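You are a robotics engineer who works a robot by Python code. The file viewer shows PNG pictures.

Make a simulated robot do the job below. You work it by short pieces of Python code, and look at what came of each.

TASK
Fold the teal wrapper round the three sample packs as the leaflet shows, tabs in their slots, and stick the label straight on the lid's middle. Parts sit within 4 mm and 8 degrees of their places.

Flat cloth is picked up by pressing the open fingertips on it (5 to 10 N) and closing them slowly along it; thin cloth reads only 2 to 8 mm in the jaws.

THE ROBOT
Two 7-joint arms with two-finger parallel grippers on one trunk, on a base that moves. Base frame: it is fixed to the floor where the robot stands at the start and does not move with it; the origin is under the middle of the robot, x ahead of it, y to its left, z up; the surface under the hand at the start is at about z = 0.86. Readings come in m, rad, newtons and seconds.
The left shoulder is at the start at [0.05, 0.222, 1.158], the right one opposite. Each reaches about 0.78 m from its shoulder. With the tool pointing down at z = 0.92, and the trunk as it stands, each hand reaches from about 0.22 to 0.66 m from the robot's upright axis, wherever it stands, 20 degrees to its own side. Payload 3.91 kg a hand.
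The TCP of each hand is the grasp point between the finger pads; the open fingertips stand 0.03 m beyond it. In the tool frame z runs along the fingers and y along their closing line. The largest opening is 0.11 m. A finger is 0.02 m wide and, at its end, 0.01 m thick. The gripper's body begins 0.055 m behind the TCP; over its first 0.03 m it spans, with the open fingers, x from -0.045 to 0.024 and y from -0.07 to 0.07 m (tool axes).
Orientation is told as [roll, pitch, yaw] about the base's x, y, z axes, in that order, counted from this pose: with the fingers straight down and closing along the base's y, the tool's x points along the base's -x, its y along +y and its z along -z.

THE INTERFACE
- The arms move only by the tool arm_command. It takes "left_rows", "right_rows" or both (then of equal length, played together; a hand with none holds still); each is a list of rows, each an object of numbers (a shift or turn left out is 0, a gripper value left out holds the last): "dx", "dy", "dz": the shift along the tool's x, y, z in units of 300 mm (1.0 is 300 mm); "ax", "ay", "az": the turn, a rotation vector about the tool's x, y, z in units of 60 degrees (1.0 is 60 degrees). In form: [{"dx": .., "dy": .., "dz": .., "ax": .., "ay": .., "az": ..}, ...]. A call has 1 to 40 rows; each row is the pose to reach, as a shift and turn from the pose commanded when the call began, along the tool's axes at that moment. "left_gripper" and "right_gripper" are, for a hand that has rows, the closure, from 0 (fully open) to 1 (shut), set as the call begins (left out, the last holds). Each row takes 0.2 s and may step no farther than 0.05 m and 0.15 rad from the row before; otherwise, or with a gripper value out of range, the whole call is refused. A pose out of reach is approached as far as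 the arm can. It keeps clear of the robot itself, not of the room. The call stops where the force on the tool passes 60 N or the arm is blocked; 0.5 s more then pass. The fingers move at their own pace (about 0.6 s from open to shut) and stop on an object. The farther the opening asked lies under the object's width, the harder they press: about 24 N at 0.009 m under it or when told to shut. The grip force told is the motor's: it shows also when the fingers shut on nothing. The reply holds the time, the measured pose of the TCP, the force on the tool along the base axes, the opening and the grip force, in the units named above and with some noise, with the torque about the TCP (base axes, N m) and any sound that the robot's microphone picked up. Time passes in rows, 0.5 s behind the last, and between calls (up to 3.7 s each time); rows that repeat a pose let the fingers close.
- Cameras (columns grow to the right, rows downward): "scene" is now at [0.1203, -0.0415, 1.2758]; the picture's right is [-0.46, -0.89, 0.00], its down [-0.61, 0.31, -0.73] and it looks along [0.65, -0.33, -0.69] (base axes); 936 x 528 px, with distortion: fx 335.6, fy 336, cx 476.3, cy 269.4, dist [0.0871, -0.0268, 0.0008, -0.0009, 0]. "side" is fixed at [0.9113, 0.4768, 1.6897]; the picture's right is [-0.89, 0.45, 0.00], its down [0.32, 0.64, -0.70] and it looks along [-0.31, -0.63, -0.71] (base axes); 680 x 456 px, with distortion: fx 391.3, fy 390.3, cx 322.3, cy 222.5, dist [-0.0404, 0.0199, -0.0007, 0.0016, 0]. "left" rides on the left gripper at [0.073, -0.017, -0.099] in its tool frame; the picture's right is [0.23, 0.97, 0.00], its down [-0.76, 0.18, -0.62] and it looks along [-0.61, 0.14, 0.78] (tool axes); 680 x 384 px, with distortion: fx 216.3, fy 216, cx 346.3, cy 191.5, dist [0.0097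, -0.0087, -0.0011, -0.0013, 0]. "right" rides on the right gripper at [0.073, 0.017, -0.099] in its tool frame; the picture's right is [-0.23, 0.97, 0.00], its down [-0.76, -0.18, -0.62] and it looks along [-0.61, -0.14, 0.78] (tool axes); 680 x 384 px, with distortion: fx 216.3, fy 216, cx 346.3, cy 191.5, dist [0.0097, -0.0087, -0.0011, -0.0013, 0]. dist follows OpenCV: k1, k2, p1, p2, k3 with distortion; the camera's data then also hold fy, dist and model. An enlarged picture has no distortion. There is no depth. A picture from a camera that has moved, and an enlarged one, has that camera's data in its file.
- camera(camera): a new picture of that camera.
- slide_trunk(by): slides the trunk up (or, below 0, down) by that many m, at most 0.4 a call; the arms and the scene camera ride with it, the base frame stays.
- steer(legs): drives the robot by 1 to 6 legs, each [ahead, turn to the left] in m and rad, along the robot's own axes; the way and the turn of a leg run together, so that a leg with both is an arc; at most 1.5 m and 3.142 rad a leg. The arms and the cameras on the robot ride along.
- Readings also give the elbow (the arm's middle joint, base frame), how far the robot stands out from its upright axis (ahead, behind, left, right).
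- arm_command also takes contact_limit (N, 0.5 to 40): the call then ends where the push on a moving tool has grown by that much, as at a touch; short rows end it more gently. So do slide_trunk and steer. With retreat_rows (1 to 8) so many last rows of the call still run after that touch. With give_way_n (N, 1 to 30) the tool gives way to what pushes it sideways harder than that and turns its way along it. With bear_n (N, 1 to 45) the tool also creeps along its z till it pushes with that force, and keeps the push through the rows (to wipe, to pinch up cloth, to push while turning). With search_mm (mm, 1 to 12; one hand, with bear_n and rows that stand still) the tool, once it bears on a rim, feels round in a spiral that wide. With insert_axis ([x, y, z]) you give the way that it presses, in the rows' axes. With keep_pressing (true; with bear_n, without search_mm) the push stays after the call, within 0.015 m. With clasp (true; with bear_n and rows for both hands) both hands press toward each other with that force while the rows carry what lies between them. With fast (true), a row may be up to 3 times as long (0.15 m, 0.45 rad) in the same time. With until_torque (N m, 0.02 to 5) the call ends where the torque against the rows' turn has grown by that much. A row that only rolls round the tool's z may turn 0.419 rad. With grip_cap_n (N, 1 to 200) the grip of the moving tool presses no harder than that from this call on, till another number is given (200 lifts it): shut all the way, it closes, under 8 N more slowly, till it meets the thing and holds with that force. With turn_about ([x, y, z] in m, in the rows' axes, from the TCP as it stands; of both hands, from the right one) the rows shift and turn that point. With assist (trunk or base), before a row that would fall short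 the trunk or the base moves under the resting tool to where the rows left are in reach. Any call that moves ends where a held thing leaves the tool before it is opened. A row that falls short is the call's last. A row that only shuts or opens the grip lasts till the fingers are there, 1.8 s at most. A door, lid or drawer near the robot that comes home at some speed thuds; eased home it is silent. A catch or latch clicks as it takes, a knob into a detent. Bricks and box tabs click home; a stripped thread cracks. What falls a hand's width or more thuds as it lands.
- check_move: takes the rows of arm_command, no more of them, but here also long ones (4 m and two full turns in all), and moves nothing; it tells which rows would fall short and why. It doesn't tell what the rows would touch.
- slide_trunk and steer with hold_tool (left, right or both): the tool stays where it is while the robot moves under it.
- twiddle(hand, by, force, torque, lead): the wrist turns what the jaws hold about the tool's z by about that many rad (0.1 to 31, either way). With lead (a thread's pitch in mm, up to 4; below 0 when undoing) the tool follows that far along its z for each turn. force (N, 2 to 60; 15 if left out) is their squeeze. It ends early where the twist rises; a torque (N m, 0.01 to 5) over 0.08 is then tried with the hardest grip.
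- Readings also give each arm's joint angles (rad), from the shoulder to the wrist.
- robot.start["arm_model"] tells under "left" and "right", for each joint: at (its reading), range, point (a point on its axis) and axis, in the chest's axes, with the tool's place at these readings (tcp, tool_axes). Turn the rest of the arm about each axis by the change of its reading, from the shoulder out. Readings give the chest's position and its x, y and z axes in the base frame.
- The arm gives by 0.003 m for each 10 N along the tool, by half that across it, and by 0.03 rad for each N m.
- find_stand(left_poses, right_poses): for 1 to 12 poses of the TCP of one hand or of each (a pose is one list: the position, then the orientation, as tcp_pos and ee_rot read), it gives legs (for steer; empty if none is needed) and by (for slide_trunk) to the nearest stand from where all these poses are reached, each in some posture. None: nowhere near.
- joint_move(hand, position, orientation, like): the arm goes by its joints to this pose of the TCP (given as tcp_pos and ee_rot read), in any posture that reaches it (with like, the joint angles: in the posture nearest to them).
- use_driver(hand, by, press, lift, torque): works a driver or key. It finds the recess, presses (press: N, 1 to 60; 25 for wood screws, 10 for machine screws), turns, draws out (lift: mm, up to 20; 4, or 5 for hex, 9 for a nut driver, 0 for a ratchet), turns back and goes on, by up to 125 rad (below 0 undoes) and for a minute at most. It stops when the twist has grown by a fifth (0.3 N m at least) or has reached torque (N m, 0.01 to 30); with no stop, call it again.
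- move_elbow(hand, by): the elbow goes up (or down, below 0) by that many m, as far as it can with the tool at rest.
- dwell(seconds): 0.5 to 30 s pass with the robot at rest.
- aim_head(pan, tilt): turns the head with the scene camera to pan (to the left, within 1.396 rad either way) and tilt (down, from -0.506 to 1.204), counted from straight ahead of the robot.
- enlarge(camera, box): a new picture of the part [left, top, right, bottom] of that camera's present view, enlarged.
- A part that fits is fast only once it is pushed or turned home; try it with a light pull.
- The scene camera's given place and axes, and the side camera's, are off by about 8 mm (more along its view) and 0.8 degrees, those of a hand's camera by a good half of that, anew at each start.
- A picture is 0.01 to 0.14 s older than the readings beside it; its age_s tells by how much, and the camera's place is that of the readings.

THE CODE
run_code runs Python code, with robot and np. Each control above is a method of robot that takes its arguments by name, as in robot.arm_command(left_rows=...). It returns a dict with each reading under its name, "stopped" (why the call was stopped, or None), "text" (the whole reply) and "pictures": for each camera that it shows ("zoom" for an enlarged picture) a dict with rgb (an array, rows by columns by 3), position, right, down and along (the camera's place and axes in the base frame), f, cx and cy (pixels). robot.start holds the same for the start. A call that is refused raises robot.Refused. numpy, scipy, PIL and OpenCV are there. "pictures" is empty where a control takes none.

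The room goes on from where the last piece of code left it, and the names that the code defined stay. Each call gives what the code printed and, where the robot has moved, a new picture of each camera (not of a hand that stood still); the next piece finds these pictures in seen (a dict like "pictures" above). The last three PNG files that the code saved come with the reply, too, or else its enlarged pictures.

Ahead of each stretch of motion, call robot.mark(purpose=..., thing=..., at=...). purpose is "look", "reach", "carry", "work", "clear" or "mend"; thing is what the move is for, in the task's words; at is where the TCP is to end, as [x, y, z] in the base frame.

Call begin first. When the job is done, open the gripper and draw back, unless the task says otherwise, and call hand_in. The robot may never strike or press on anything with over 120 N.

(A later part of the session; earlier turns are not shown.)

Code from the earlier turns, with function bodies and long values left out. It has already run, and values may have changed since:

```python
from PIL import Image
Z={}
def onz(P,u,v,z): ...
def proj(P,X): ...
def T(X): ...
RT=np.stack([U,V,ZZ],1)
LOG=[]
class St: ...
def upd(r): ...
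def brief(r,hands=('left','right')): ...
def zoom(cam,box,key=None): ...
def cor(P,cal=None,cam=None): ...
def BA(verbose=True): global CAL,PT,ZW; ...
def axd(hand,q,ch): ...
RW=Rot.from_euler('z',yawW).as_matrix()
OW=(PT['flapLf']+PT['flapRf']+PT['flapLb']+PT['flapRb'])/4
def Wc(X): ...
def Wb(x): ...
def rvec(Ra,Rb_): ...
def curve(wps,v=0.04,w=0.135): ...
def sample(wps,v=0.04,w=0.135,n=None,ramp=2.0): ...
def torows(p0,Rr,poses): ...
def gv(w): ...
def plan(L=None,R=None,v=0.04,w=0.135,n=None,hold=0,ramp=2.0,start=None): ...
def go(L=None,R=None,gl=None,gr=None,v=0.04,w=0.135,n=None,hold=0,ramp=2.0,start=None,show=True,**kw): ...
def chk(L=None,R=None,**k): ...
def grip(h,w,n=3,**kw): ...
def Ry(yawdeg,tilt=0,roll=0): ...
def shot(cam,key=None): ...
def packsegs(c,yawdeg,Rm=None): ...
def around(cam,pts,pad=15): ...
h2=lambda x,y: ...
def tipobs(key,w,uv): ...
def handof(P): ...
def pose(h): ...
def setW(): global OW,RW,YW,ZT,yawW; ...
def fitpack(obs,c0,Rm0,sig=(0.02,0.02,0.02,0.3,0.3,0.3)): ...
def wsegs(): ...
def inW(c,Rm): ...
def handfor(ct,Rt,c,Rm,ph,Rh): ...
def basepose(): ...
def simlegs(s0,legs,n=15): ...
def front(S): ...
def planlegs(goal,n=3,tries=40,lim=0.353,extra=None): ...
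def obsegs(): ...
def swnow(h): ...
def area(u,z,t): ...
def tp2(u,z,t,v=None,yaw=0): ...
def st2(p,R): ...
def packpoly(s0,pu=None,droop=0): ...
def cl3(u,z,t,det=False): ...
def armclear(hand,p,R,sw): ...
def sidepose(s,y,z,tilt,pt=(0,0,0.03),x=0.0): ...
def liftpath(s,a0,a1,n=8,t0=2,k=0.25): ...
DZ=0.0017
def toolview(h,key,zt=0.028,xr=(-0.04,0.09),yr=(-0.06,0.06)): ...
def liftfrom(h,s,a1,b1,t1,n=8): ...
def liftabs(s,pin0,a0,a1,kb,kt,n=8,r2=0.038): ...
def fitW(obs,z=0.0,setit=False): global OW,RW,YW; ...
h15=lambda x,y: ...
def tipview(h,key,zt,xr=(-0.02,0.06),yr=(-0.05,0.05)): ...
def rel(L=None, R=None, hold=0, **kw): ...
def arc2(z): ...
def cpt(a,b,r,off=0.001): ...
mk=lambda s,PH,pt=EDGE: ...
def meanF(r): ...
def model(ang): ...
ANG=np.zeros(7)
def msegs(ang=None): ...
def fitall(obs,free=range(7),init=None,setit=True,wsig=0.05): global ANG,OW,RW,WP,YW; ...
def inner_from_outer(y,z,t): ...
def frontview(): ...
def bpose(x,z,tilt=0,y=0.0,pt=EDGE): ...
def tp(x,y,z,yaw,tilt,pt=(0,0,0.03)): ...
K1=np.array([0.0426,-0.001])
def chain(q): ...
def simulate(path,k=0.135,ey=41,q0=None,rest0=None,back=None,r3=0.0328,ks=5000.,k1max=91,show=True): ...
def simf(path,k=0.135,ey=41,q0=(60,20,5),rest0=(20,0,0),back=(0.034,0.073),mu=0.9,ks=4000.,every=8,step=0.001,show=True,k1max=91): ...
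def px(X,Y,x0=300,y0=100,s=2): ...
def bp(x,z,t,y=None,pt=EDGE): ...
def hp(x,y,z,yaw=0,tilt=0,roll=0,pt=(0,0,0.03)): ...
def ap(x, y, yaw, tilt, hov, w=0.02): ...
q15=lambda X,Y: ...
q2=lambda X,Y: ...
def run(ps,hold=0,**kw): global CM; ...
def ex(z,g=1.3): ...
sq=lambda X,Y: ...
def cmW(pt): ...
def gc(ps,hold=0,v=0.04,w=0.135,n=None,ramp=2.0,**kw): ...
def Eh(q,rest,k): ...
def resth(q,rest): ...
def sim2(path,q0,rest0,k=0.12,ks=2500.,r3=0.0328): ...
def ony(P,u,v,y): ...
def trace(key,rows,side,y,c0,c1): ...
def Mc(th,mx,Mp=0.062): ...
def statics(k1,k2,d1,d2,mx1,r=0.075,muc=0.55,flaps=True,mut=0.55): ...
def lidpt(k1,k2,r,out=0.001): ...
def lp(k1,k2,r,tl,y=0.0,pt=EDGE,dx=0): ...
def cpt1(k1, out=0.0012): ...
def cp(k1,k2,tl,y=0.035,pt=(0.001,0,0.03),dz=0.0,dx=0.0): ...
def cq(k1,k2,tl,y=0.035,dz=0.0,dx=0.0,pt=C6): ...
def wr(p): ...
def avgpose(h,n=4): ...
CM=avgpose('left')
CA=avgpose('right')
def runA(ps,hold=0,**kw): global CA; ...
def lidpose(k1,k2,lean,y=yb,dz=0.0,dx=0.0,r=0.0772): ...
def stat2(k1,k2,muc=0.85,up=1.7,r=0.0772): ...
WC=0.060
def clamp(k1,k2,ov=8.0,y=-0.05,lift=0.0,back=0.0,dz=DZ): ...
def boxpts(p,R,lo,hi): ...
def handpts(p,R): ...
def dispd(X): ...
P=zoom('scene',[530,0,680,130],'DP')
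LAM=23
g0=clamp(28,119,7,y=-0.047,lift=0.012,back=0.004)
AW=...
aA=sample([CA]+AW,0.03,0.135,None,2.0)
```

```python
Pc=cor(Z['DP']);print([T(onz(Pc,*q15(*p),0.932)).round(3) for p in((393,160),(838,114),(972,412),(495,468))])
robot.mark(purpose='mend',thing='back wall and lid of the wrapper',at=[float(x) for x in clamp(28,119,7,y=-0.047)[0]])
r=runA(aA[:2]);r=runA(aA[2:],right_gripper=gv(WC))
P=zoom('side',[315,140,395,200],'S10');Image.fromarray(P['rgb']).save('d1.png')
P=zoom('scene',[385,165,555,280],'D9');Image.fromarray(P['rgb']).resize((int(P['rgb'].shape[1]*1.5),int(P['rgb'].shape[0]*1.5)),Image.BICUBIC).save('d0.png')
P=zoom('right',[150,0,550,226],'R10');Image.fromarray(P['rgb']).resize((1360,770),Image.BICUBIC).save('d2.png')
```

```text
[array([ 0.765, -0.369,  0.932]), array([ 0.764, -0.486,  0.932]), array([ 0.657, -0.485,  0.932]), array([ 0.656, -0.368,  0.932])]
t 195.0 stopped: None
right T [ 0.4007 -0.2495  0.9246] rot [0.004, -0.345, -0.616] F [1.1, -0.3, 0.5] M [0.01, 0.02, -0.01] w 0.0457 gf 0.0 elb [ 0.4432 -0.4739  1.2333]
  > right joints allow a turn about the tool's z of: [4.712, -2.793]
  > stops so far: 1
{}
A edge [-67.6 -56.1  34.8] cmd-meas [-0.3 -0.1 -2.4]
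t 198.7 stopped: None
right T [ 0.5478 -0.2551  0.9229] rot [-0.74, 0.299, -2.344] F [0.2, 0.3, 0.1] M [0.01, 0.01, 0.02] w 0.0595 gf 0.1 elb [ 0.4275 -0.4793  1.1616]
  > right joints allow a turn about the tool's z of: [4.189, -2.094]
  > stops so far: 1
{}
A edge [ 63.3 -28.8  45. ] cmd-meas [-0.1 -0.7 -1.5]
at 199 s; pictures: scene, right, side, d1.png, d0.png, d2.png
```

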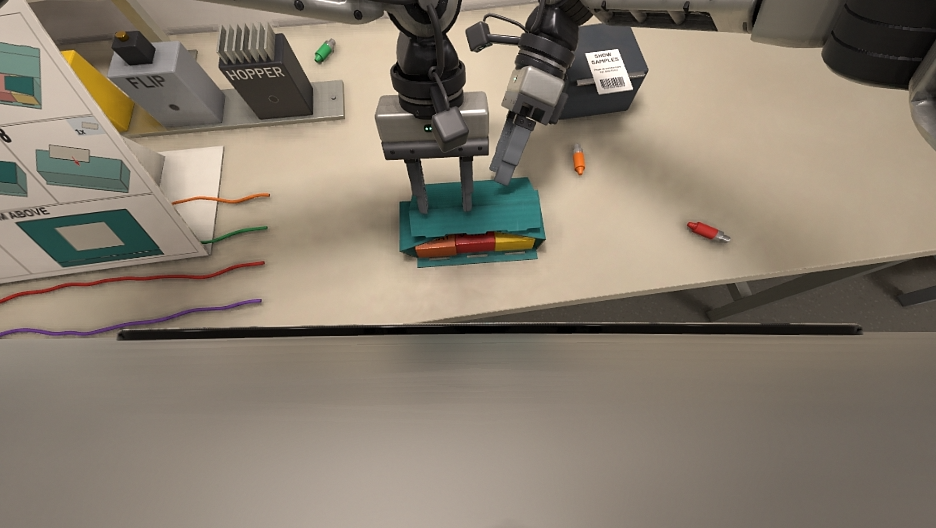

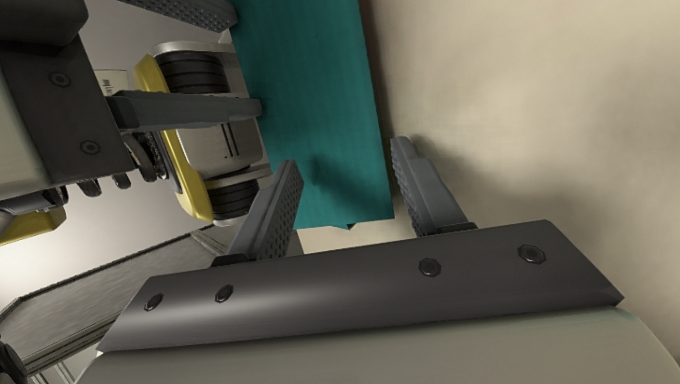

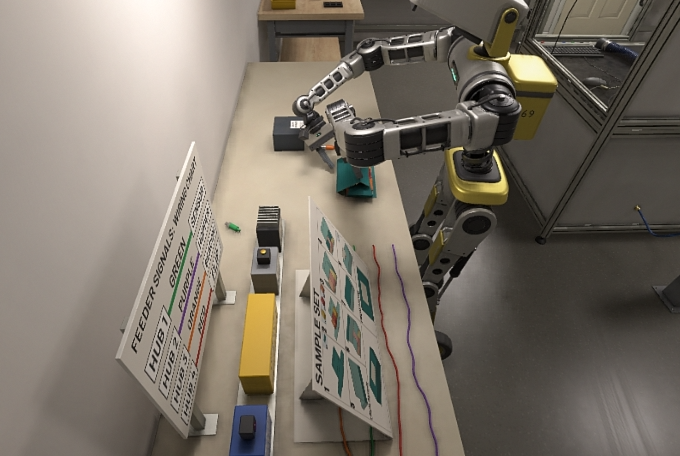

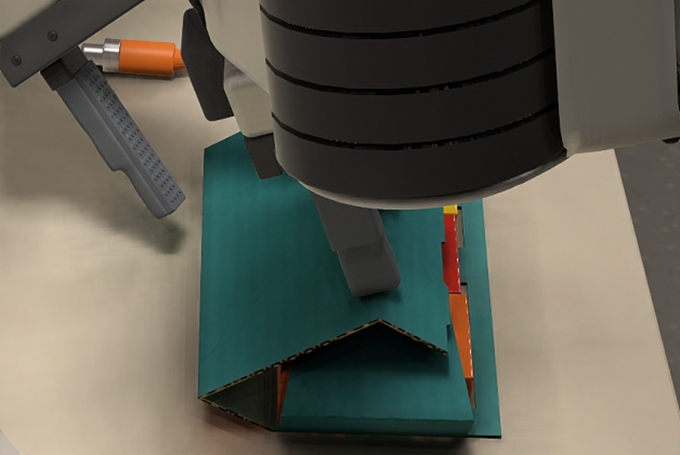

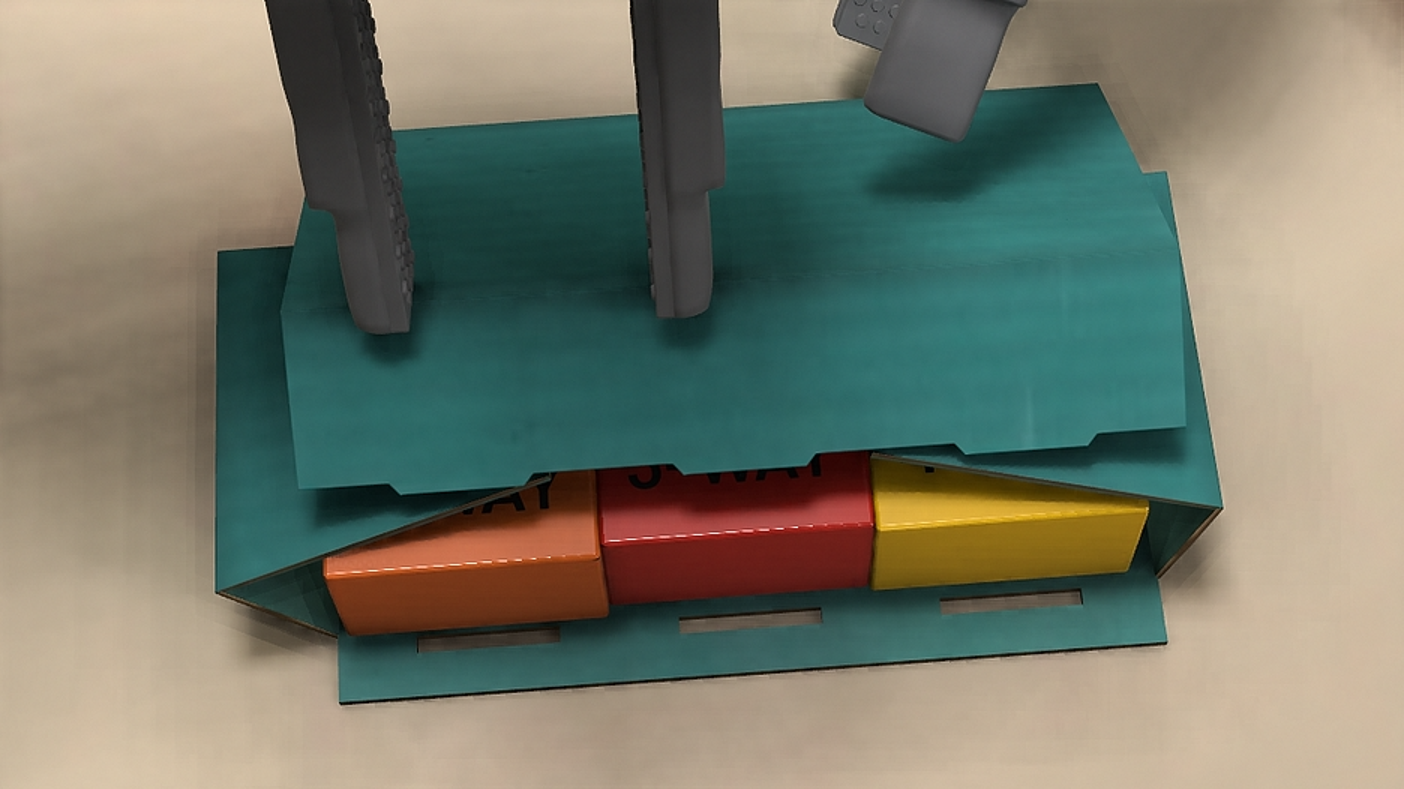

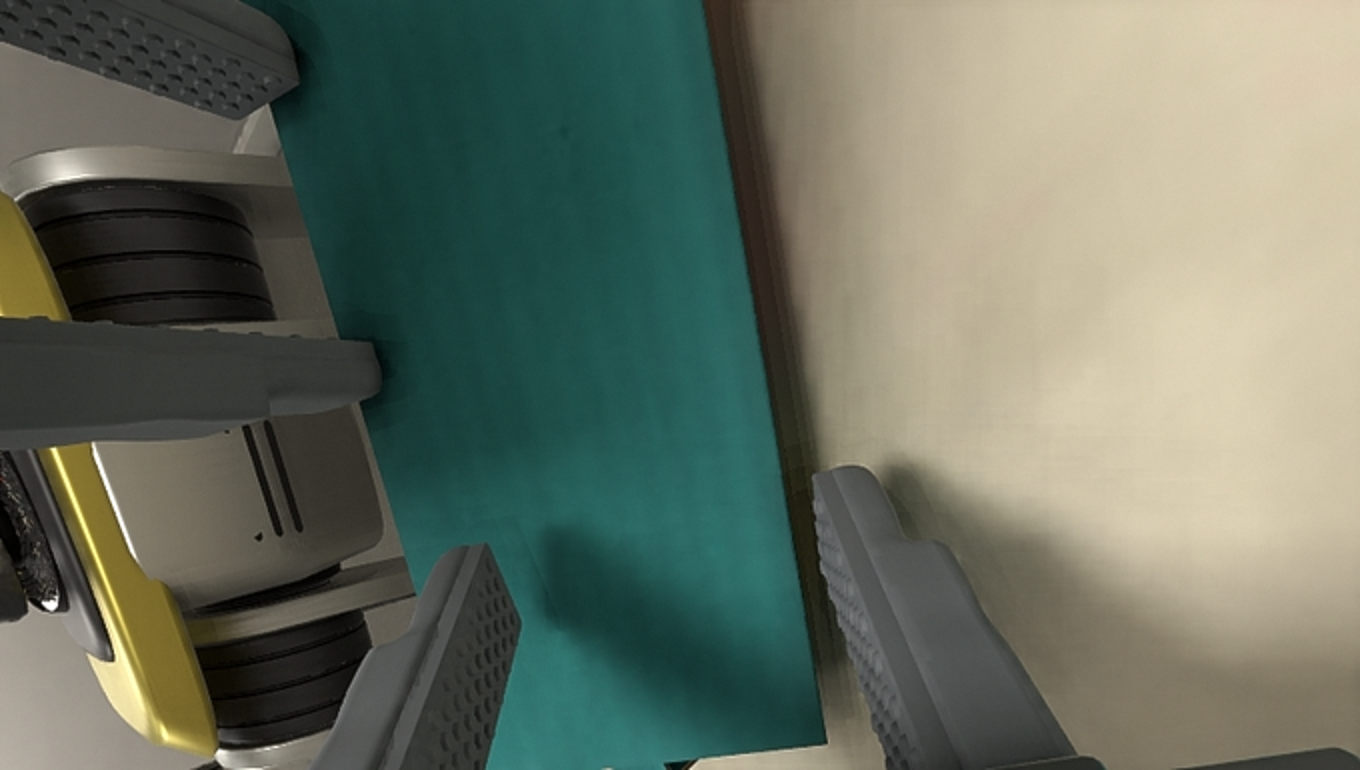

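```python
fitall({'D9':{'frontL':q15(339,701),'frontR':q15(1167,641),'cLfo':q15(215,592),'cLbo':q15(218,252),'cRfo':q15(1222,507),'cRbo':q15(1167,172),'k2Lo':q15(281,311),'k3Lo':q15(299,487),'k1Ro':q15(1098,84),'k3Ro':q15(1185,426),'k2Ro':q15(1179,246),'tRfo':q15(873,452),'tLfo':q15(552,470)},
        'S10':{'k1Lo':sq(197,398),'k2Lo':sq(380,317),'k3Lo':sq(448,351),'k1Ro':sq(204,149)}},free=range(7),init={2:70,3:100})
print(chain(np.radians(ANG[4:]))*1e3);M=model(ANG);print({k:(M[k]*1e3).round(1).tolist() for k in('tLfo','tRfo','cLfo','cRfo')})
Pc=cor(Z['D9']);print([(Wc(onz(Pc,*q15(*p),OW[2]))*1e3).round(1).tolist() for p in((342,634),(609,615),(611,604),(869,587),(875,589),(1130,571))])
```

```text
shift [-34.  -15.3] yaw 3.99 ang [ 55.7 109.5  77.9  92.2  28.6 119.2  63.2] res [-0.2, 0.4, 1.0, 0.2, 1.3, -0.7, 0.8, -1.2, 0.7, 0.5, -0.2, -0.2, -0.9, -0.0, -1.2, -0.9, -0.0, -1.6, 1.5, -2.1, 1.3, 1.9, -0.5, -0.2, -2.0, 1.6, 0.1, 1.0, 1.1, 0.8, 0.2, 1.1, 0.2, 0.6]
[[ 42.6     -1.    ]
 [ 73.6788  15.9491]
 [  1.3257  61.5043]
 [-26.7986  44.6264]]
{'tLfo': [-28.0, 38.0, 44.9], 'tRfo': [-28.0, -25.0, 44.1], 'cLfo': [-39.5, 106.1, 26.4], 'cRfo': [-39.5, -94.4, 31.6]}
[[-39.1, 85.7, 0.0], [-39.1, 29.6, 0.0], [-36.6, 29.1, 0.0], [-37.0, -25.4, 0.0], [-37.6, -26.6, 0.0], [-37.6, -80.8, 0.0]]
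at 199 s; pictures: none, as the robot has not moved
```

```python
YA=-0.047
g1=clamp(28.6,119.2,7,y=YA,lift=-0.0005,back=0.0005)
r=runA(sample([CA,clamp(28.6,119.2,7,y=YA,lift=0.004,back=0.003),g1],0.005,0.1,None,1.0),hold=3)
P=zoom('side',[315,140,395,200],'S10');Image.fromarray(P['rgb']).save('d1.png')
P=zoom('right',[250,80,480,210],'R10');Image.fromarray(P['rgb']).resize((1360,770),Image.BICUBIC).save('d2.png')
```

```text
t 200.2 stopped: None
right T [ 0.5367 -0.254   0.9158] rot [-0.727, 0.305, -2.343] F [0.6, 0.9, 0.4] M [0.0, 0.02, -0.03] w 0.0595 gf 0.1 elb [ 0.4226 -0.4907  1.1602]
  > right joints allow a turn about the tool's z of: [4.189, -2.269]
  > stops so far: 1
{'left': array([0.47, 0.31, 3.04]), 'right': array([-0.  ,  0.21, -0.1 ])}
A edge [ 52.9 -30.2  38.8] cmd-meas [-0.9  0.6 -2.6]
at 200 s; pictures: scene, right, side, d1.png, d2.png
```

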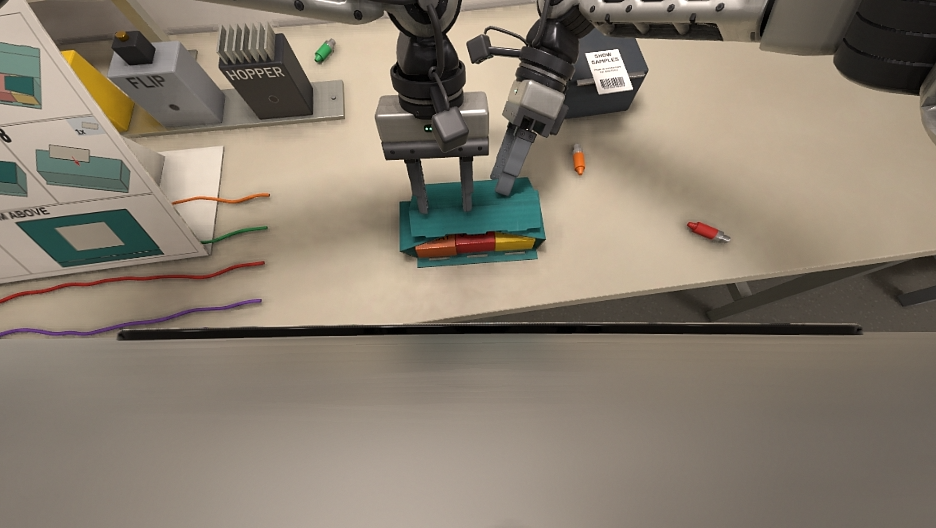

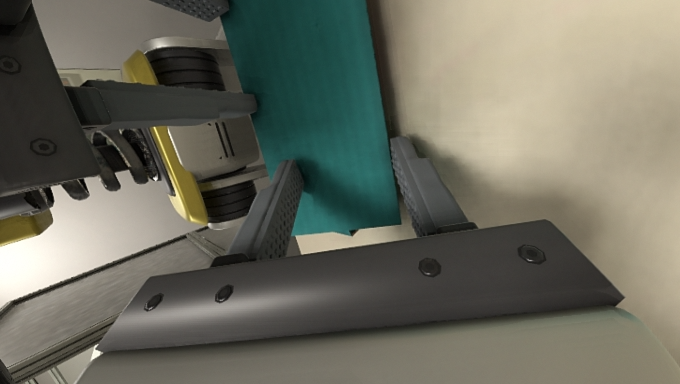

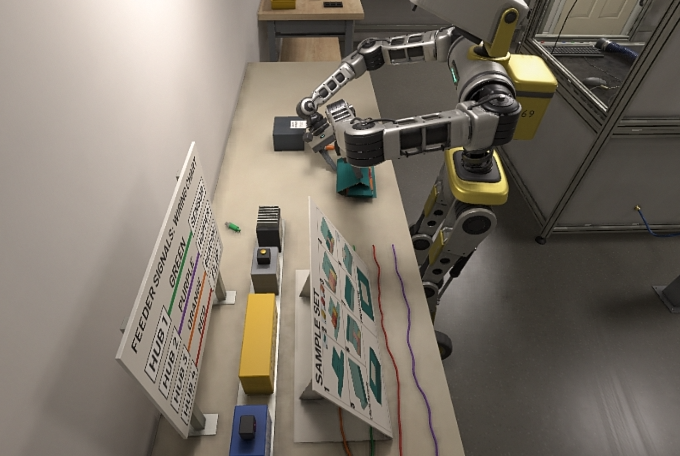

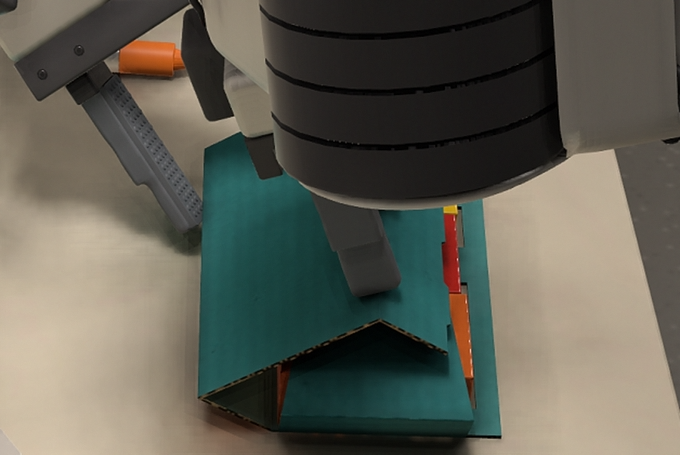

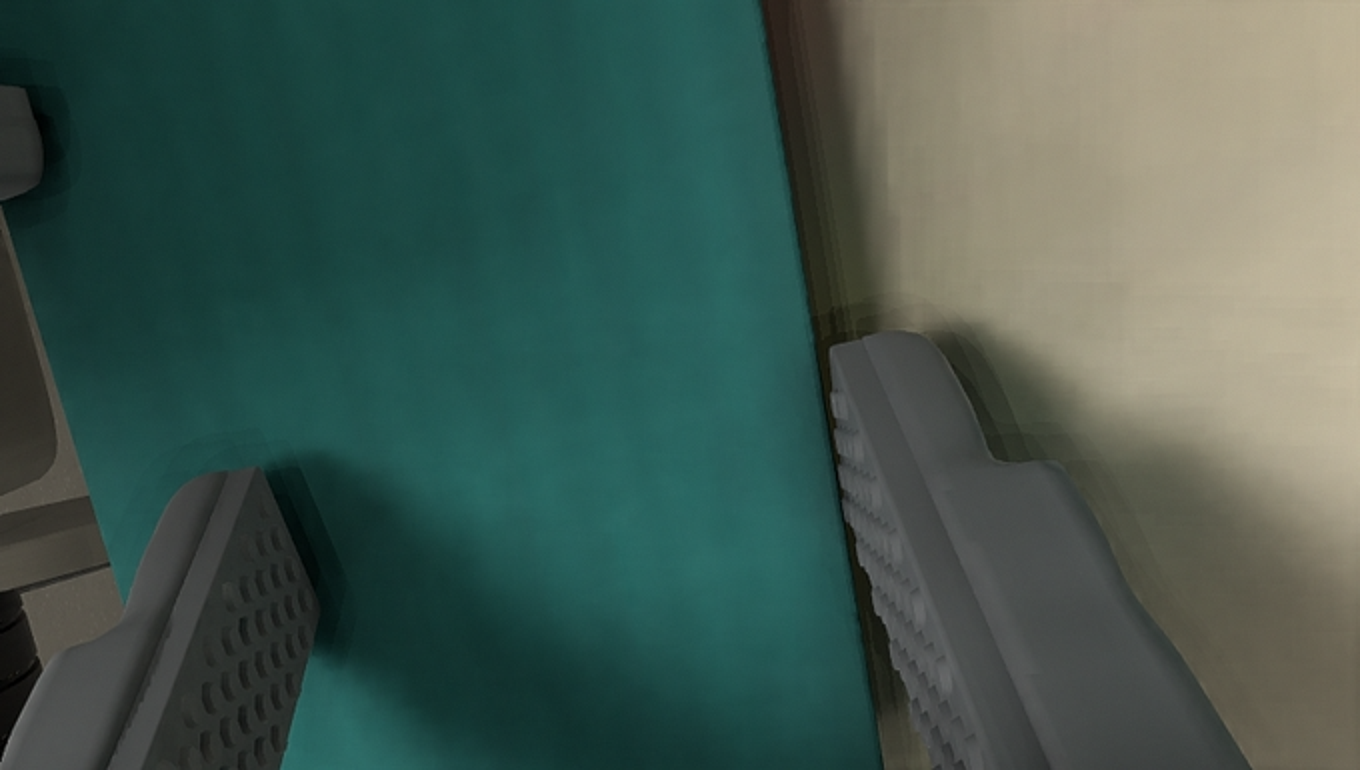

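```python
CA=(CA[0]+RW@[0.0006,-0.0003,0.002],CA[1])
g1=clamp(28.6,119.2,7,y=YA,lift=-0.0008,back=0.0)
def run2(pl,pr,hold=0,**kw):
    global CM,CA
    n=max(len(pl),len(pr))+hold;pl=pl+[pl[-1]]*(n-len(pl));pr=pr+[pr[-1]]*(n-len(pr));a=dict(left_rows=torows(*CM,pl),right_rows=torows(*CA,pr))
    t=robot.check_move(**a)['text']
    if not t.startswith('every'): print('NOT RUN',t);return None
    r=upd(robot.arm_command(**a,**kw));LOG.append({k:x for k,x in r.items() if k!='pictures'});brief(r);meanF(r)
    if r['stopped'] is None and 'out of reach' not in r['text']: CM,CA=pl[-1],pr[-1]
    for h,C_ in(('left',CM),('right',CA)):
        p,R=pose(h);print(h,'tip',(Wc(p+R@np.array([0,0,.03]))*1e3).round(1),'cmd-meas',(RW.T@(C_[0]-p)*1e3).round(1))
    return r
PB=[hp(0.004,0.048,0.079,0,-17),hp(0.003,0.118,0.073,0,-8),hp(0.0,0.152,0.036,0,-2),hp(0.0,0.146,0.013,0,0)]
PP=[hp(0.0,0.139,0.0135),hp(0.0,0.132,0.0165),hp(0.0,0.125,0.0185),hp(0.0,0.1195,0.019)]
print([armclear('left',*p,swnow('left'))[3] for p in PB])
robot.mark(purpose='mend',thing='left side wall of the wrapper',at=[float(x) for x in PP[-1][0]])
r=run2([CM]+sample([CM]+PB,0.02,0.1,None,2.0)+PP,[g1],hold=2)
P=zoom('scene',[385,165,555,280],'D9');Image.fromarray(P['rgb']).resize((int(P['rgb'].shape[1]*1.5),int(P['rgb'].shape[0]*1.5)),Image.BICUBIC).save('d0.png')
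```

```text
[np.float64(0.163), np.float64(0.168), np.float64(0.167), np.float64(0.161)]
t 203.9 stopped: None
left T [ 0.482  -0.0786  0.909 ] rot [-0.002, 0.006, -0.506] F [0.4, 2.1, 0.1] M [-0.01, 0.0, -0.03] w 0.0447 gf 0.0 elb [0.4849 0.1876 1.211 ]
right T [ 0.5367 -0.2534  0.9141] rot [-0.728, 0.304, -2.34] F [0.1, -1.2, 0.7] M [0.04, 0.05, 0.01] w 0.0596 gf 0.0 elb [ 0.4256 -0.4933  1.162 ]
  > left joints allow a turn about the tool's z of: [1.571, -4.712]
  > right joints allow a turn about the tool's z of: [4.189, -2.269]
  > stops so far: 1
{'left': array([-0.84,  2.17,  0.2 ]), 'right': array([ 0.39, -1.43,  2.06])}
left tip [ -1.1 119.   18.4] cmd-meas [1.  0.4 0.6]
right tip [ 49.8 -37.4  32. ] cmd-meas [-1.2 -0.8  1.1]
at 204 s; pictures: scene, left, side, d0.png
```

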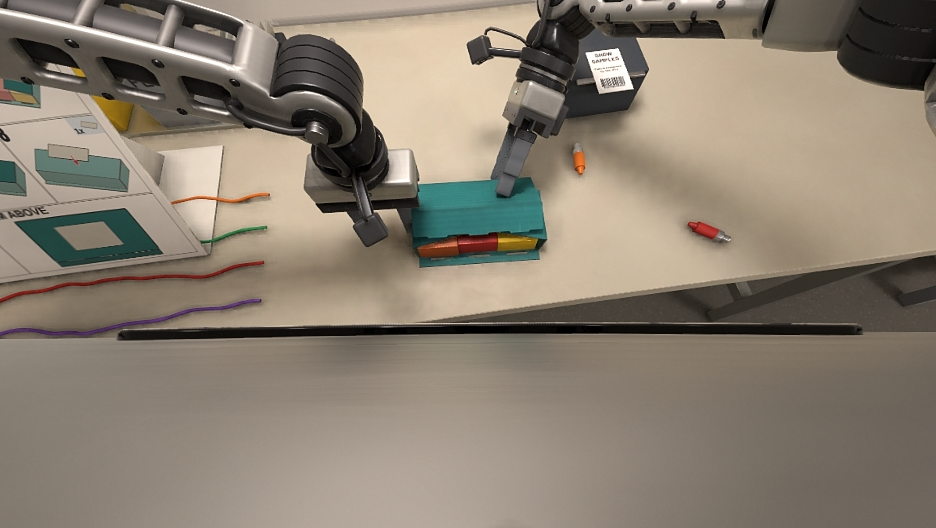

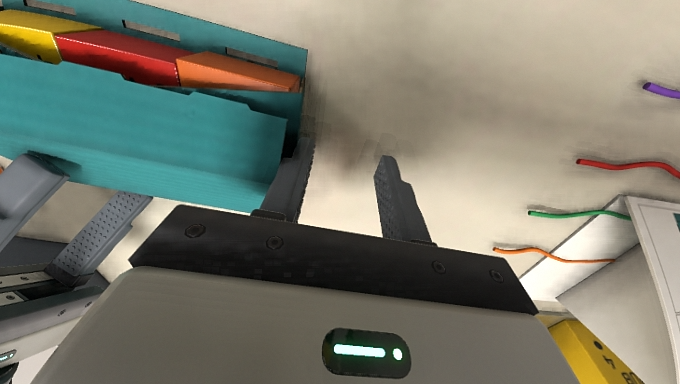

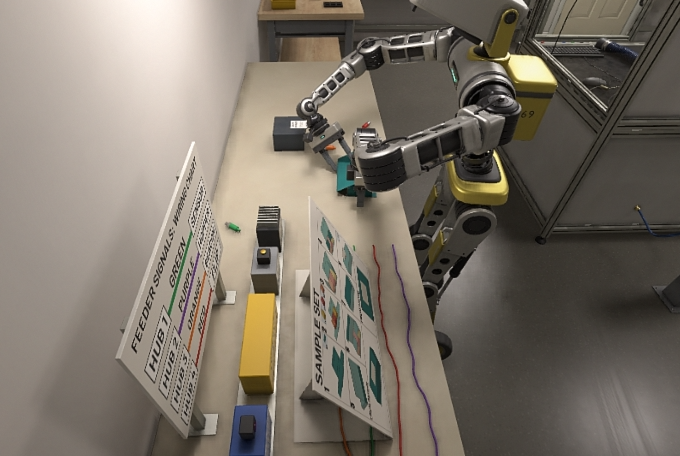

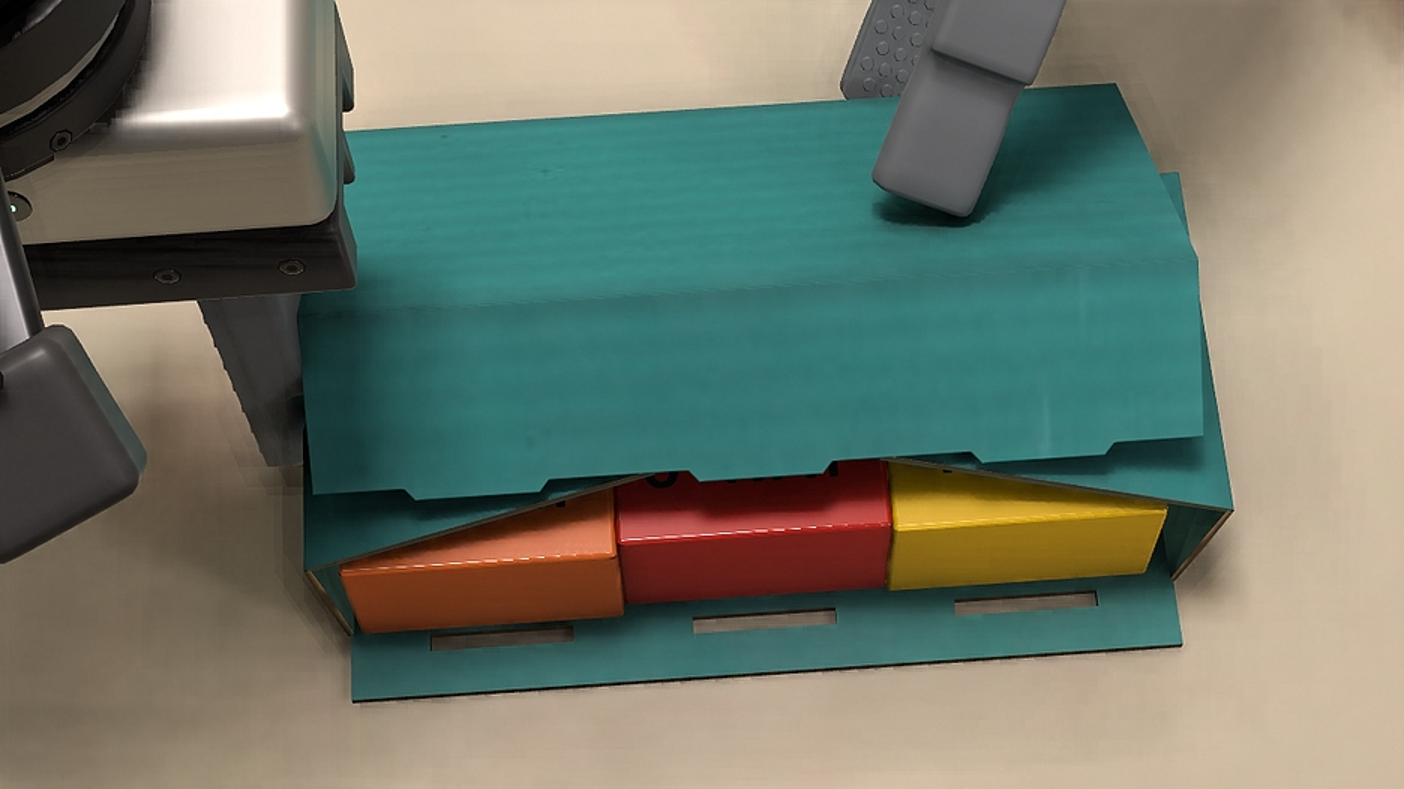

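```python
fitall({'D9':{'frontL':q15(352,699),'frontR':q15(1182,643),'cLfo':q15(304,571),'cRfo':q15(1233,509),'cRbo':q15(1180,173),'k2Lo':q15(297,315),'k3Lo':q15(312,493),'k1Ro':q15(1115,84),'k3Ro':q15(1203,434),'k2Ro':q15(1198,258),'tRfo':q15(884,456),'tLfo':q15(655,470)}},free=range(7),init={0:84,1:86})
print(chain(np.radians(ANG[4:]))*1e3)
FAR=(-0.0098,0,0.0298)
PB=[hp(-0.004,0.130,0.019,0,0),hp(-0.045,0.128,0.018),hp(-0.071,0.085,0.015),hp(-0.071,0.02,0.009),hp(-0.0575,0.0,0.0008,0,-0.5,0,FAR)]
aB=sample([CM]+PB,0.022,0.1,None,2.0)
CPA=[clamp(*k,y=YA) for k in((40,113,7.5),(55,106,8),(70,99,8),(80,93,8),(89,87,8))]
print(robot.check_move(left_rows=torows(*CM,aB+[aB[-1]]*5),right_rows=torows(*CA,[CA]*len(aB)+CPA))['text'],len(aB))
pr,Rr_=pose('right');print('A front',Wc(pr+Rr_@np.array([-.0095,-WC/2,.0295]))*1e3,'model',Wc(clamp(*ANG[4:6],7)[0]+clamp(*ANG[4:6],7)[1]@np.array([-.0095,-WC/2,.0295]))*1e3)
```

```text
shift [-34.5 -18.2] yaw 3.65 ang [ 85.2  86.5  79.4  91.7  27.9 121.1  60.7] res [-0.7, 0.5, 0.8, 0.6, 0.5, -0.4, 1.4, 0.7, 0.0, -0.2, -0.3, 1.0, 0.3, -1.2, -0.2, -1.0, 0.4, -0.7, -0.3, 0.8, -1.3, -0.6, -0.6, 0.2]
[[ 42.6     -1.    ]
 [ 73.8745  15.5852]
 [  0.5712  59.5952]
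 [-27.9062  43.3202]]
every row is in reach 11
A front [ 25.6605 -43.1737  48.6833] model [ 23.5311 -50.      48.6769]
at 204 s; pictures: scene, side
```

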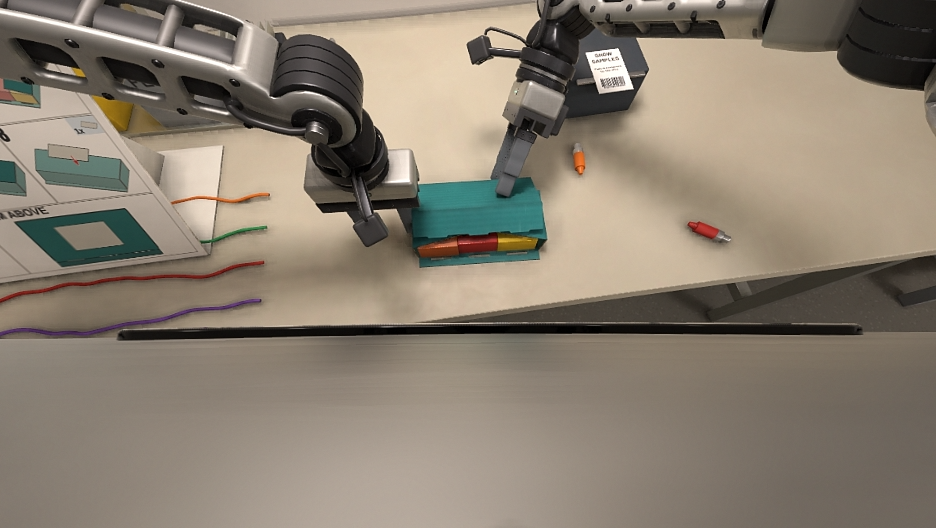

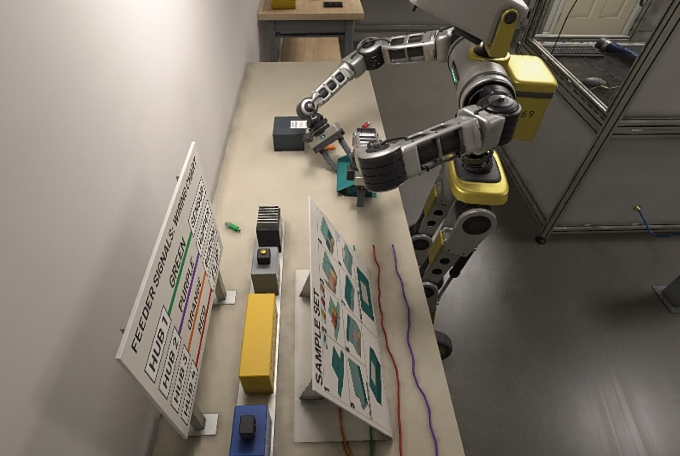

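```python
robot.mark(purpose='reach',thing='front lip of the wrapper',at=[float(x) for x in PB[-1][0]])
r=run(aB)
r=run([hp(-0.0562,0.0,0.0003,0,-0.5,0,FAR),hp(-0.0552,0.0,0.0003,0,-0.5,0,FAR)],hold=3,bear_n=2.5)
P=zoom('left',[170,80,520,278],'L11');Image.fromarray(P['rgb']).resize((1360,770),Image.BICUBIC).save('d0.png')
P=zoom('side',[325,150,405,205],'S10');Image.fromarray(P['rgb']).save('d1.png')
```

```text
t 206.5 stopped: None
left T [ 0.406  -0.199   0.8921] rot [-0.001, 0.01, -0.511] F [-0.1, 2.2, 3.0] M [0.01, 0.02, 0.01] w 0.0448 gf 0.1 elb [0.5122 0.0623 1.1637]
  > left joints allow a turn about the tool's z of: [1.92, -4.712]
  > stops so far: 1
{}
L,R finger [array([-77.8,  23.8,   1.5]), array([-77.7, -27.2,   1.5])] cmd-meas [ 0.6  1.8 -0.2]
t 207.6 stopped: None
left T [ 0.407  -0.1989  0.8917] rot [0.0, 0.014, -0.514] F [-0.7, 1.1, 3.1] M [0.02, 0.0, 0.02] w 0.0451 gf 0.1 elb [0.5066 0.0589 1.1632]
  > left joints allow a turn about the tool's z of: [1.92, -4.712]
  > stops so far: 1
{'left': array([-1.66, -0.01,  2.39]), 'right': array([ 0.51, -0.09,  1.54])}
L,R finger [array([-76. ,  25.3,   2.7]), array([-76. , -25.7,   2.7])] cmd-meas [ 1.1  0.2 -1.9]
at 208 s; pictures: scene, left, side, d0.png, d1.png
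```

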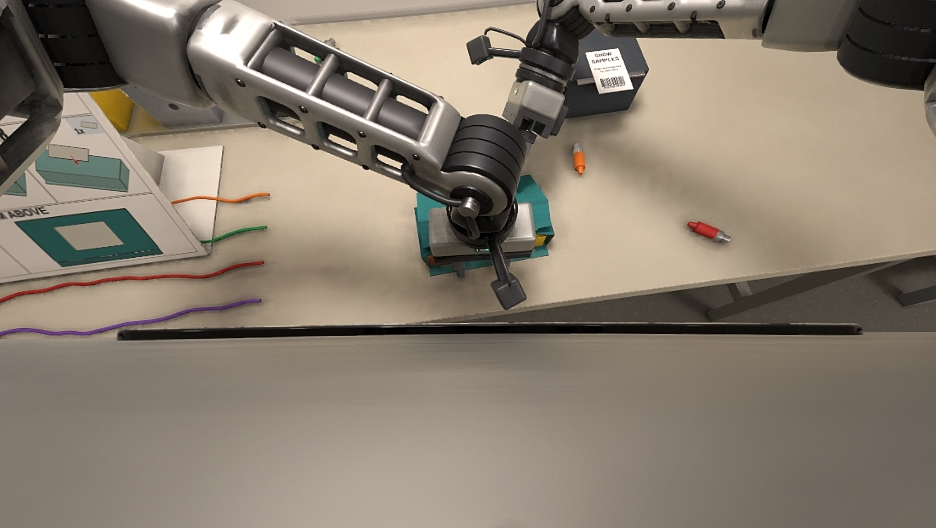

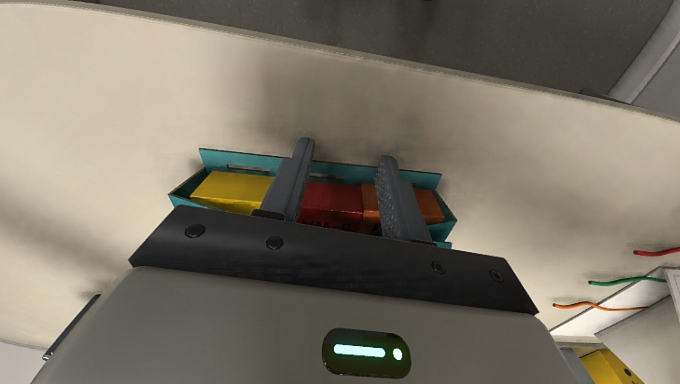

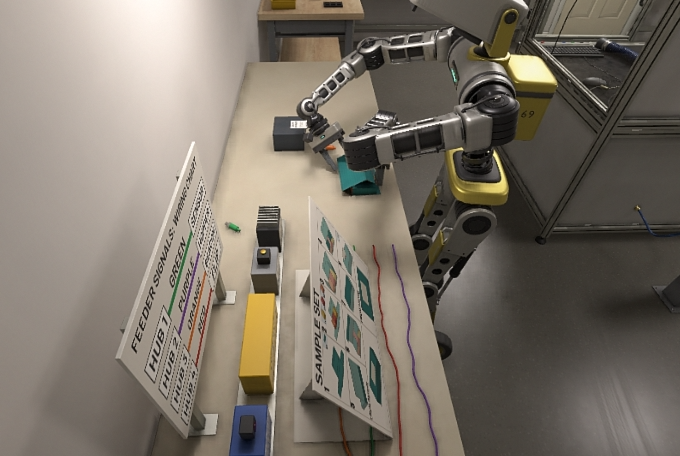

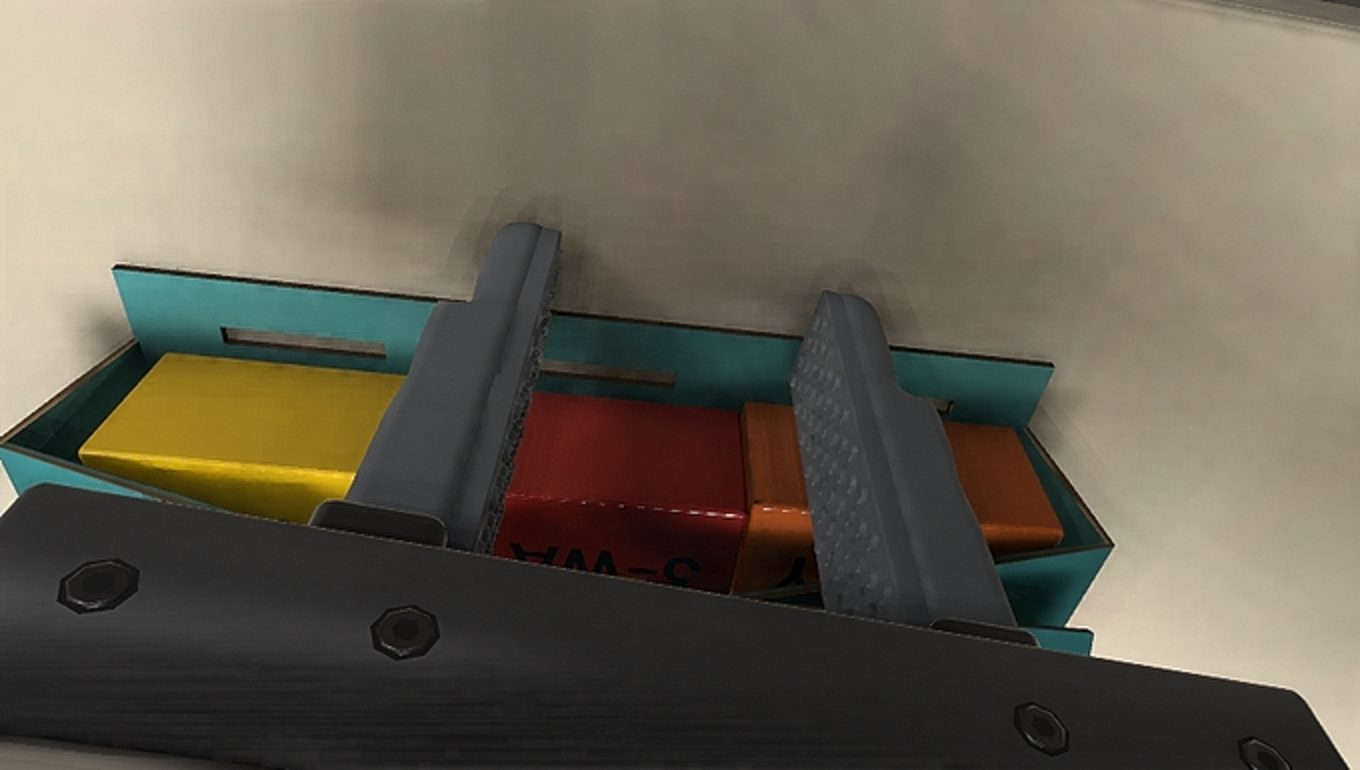

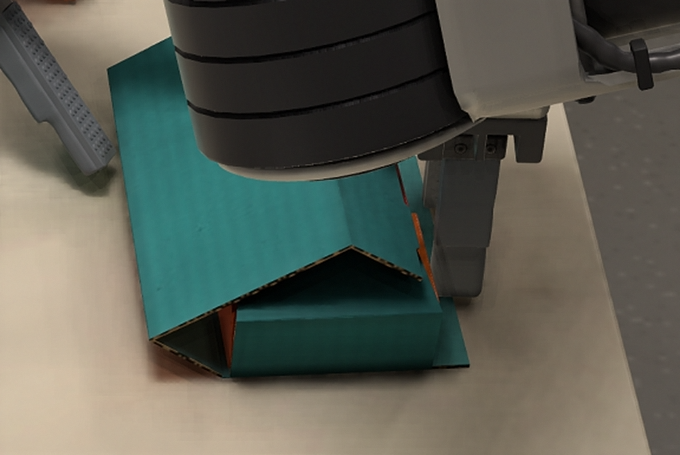

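```python
import inspect
P=zoom('left',[170,80,520,278],'L13');Image.fromarray(P['rgb']).resize((P['rgb'].shape[1]*2,P['rgb'].shape[0]*2),Image.BICUBIC).save('a.png');print(P['rgb'].shape)
P=zoom('scene',[385,165,595,300],'C11');Image.fromarray(P['rgb']).save('b.png');print(P['rgb'].shape)
P=shot('side','Sf');print(proj(cor(P),Wb([0,0,0.03])))
c=proj(cor(P),Wb([0,0,0.03]))[0]
P=zoom('side',[c[0]-60,c[1]-45,c[0]+60,c[1]+35],'S11');Image.fromarray(P['rgb']).resize((P['rgb'].shape[1]*2,P['rgb'].shape[0]*2),Image.BICUBIC).save('c.png');print(P['rgb'].shape)
```

```text
(385, 680, 3)
(526, 936, 3)
[[359.7614 172.0727]]
(455, 680, 3)
at 208 s; pictures: a.png, b.png, c.png
```

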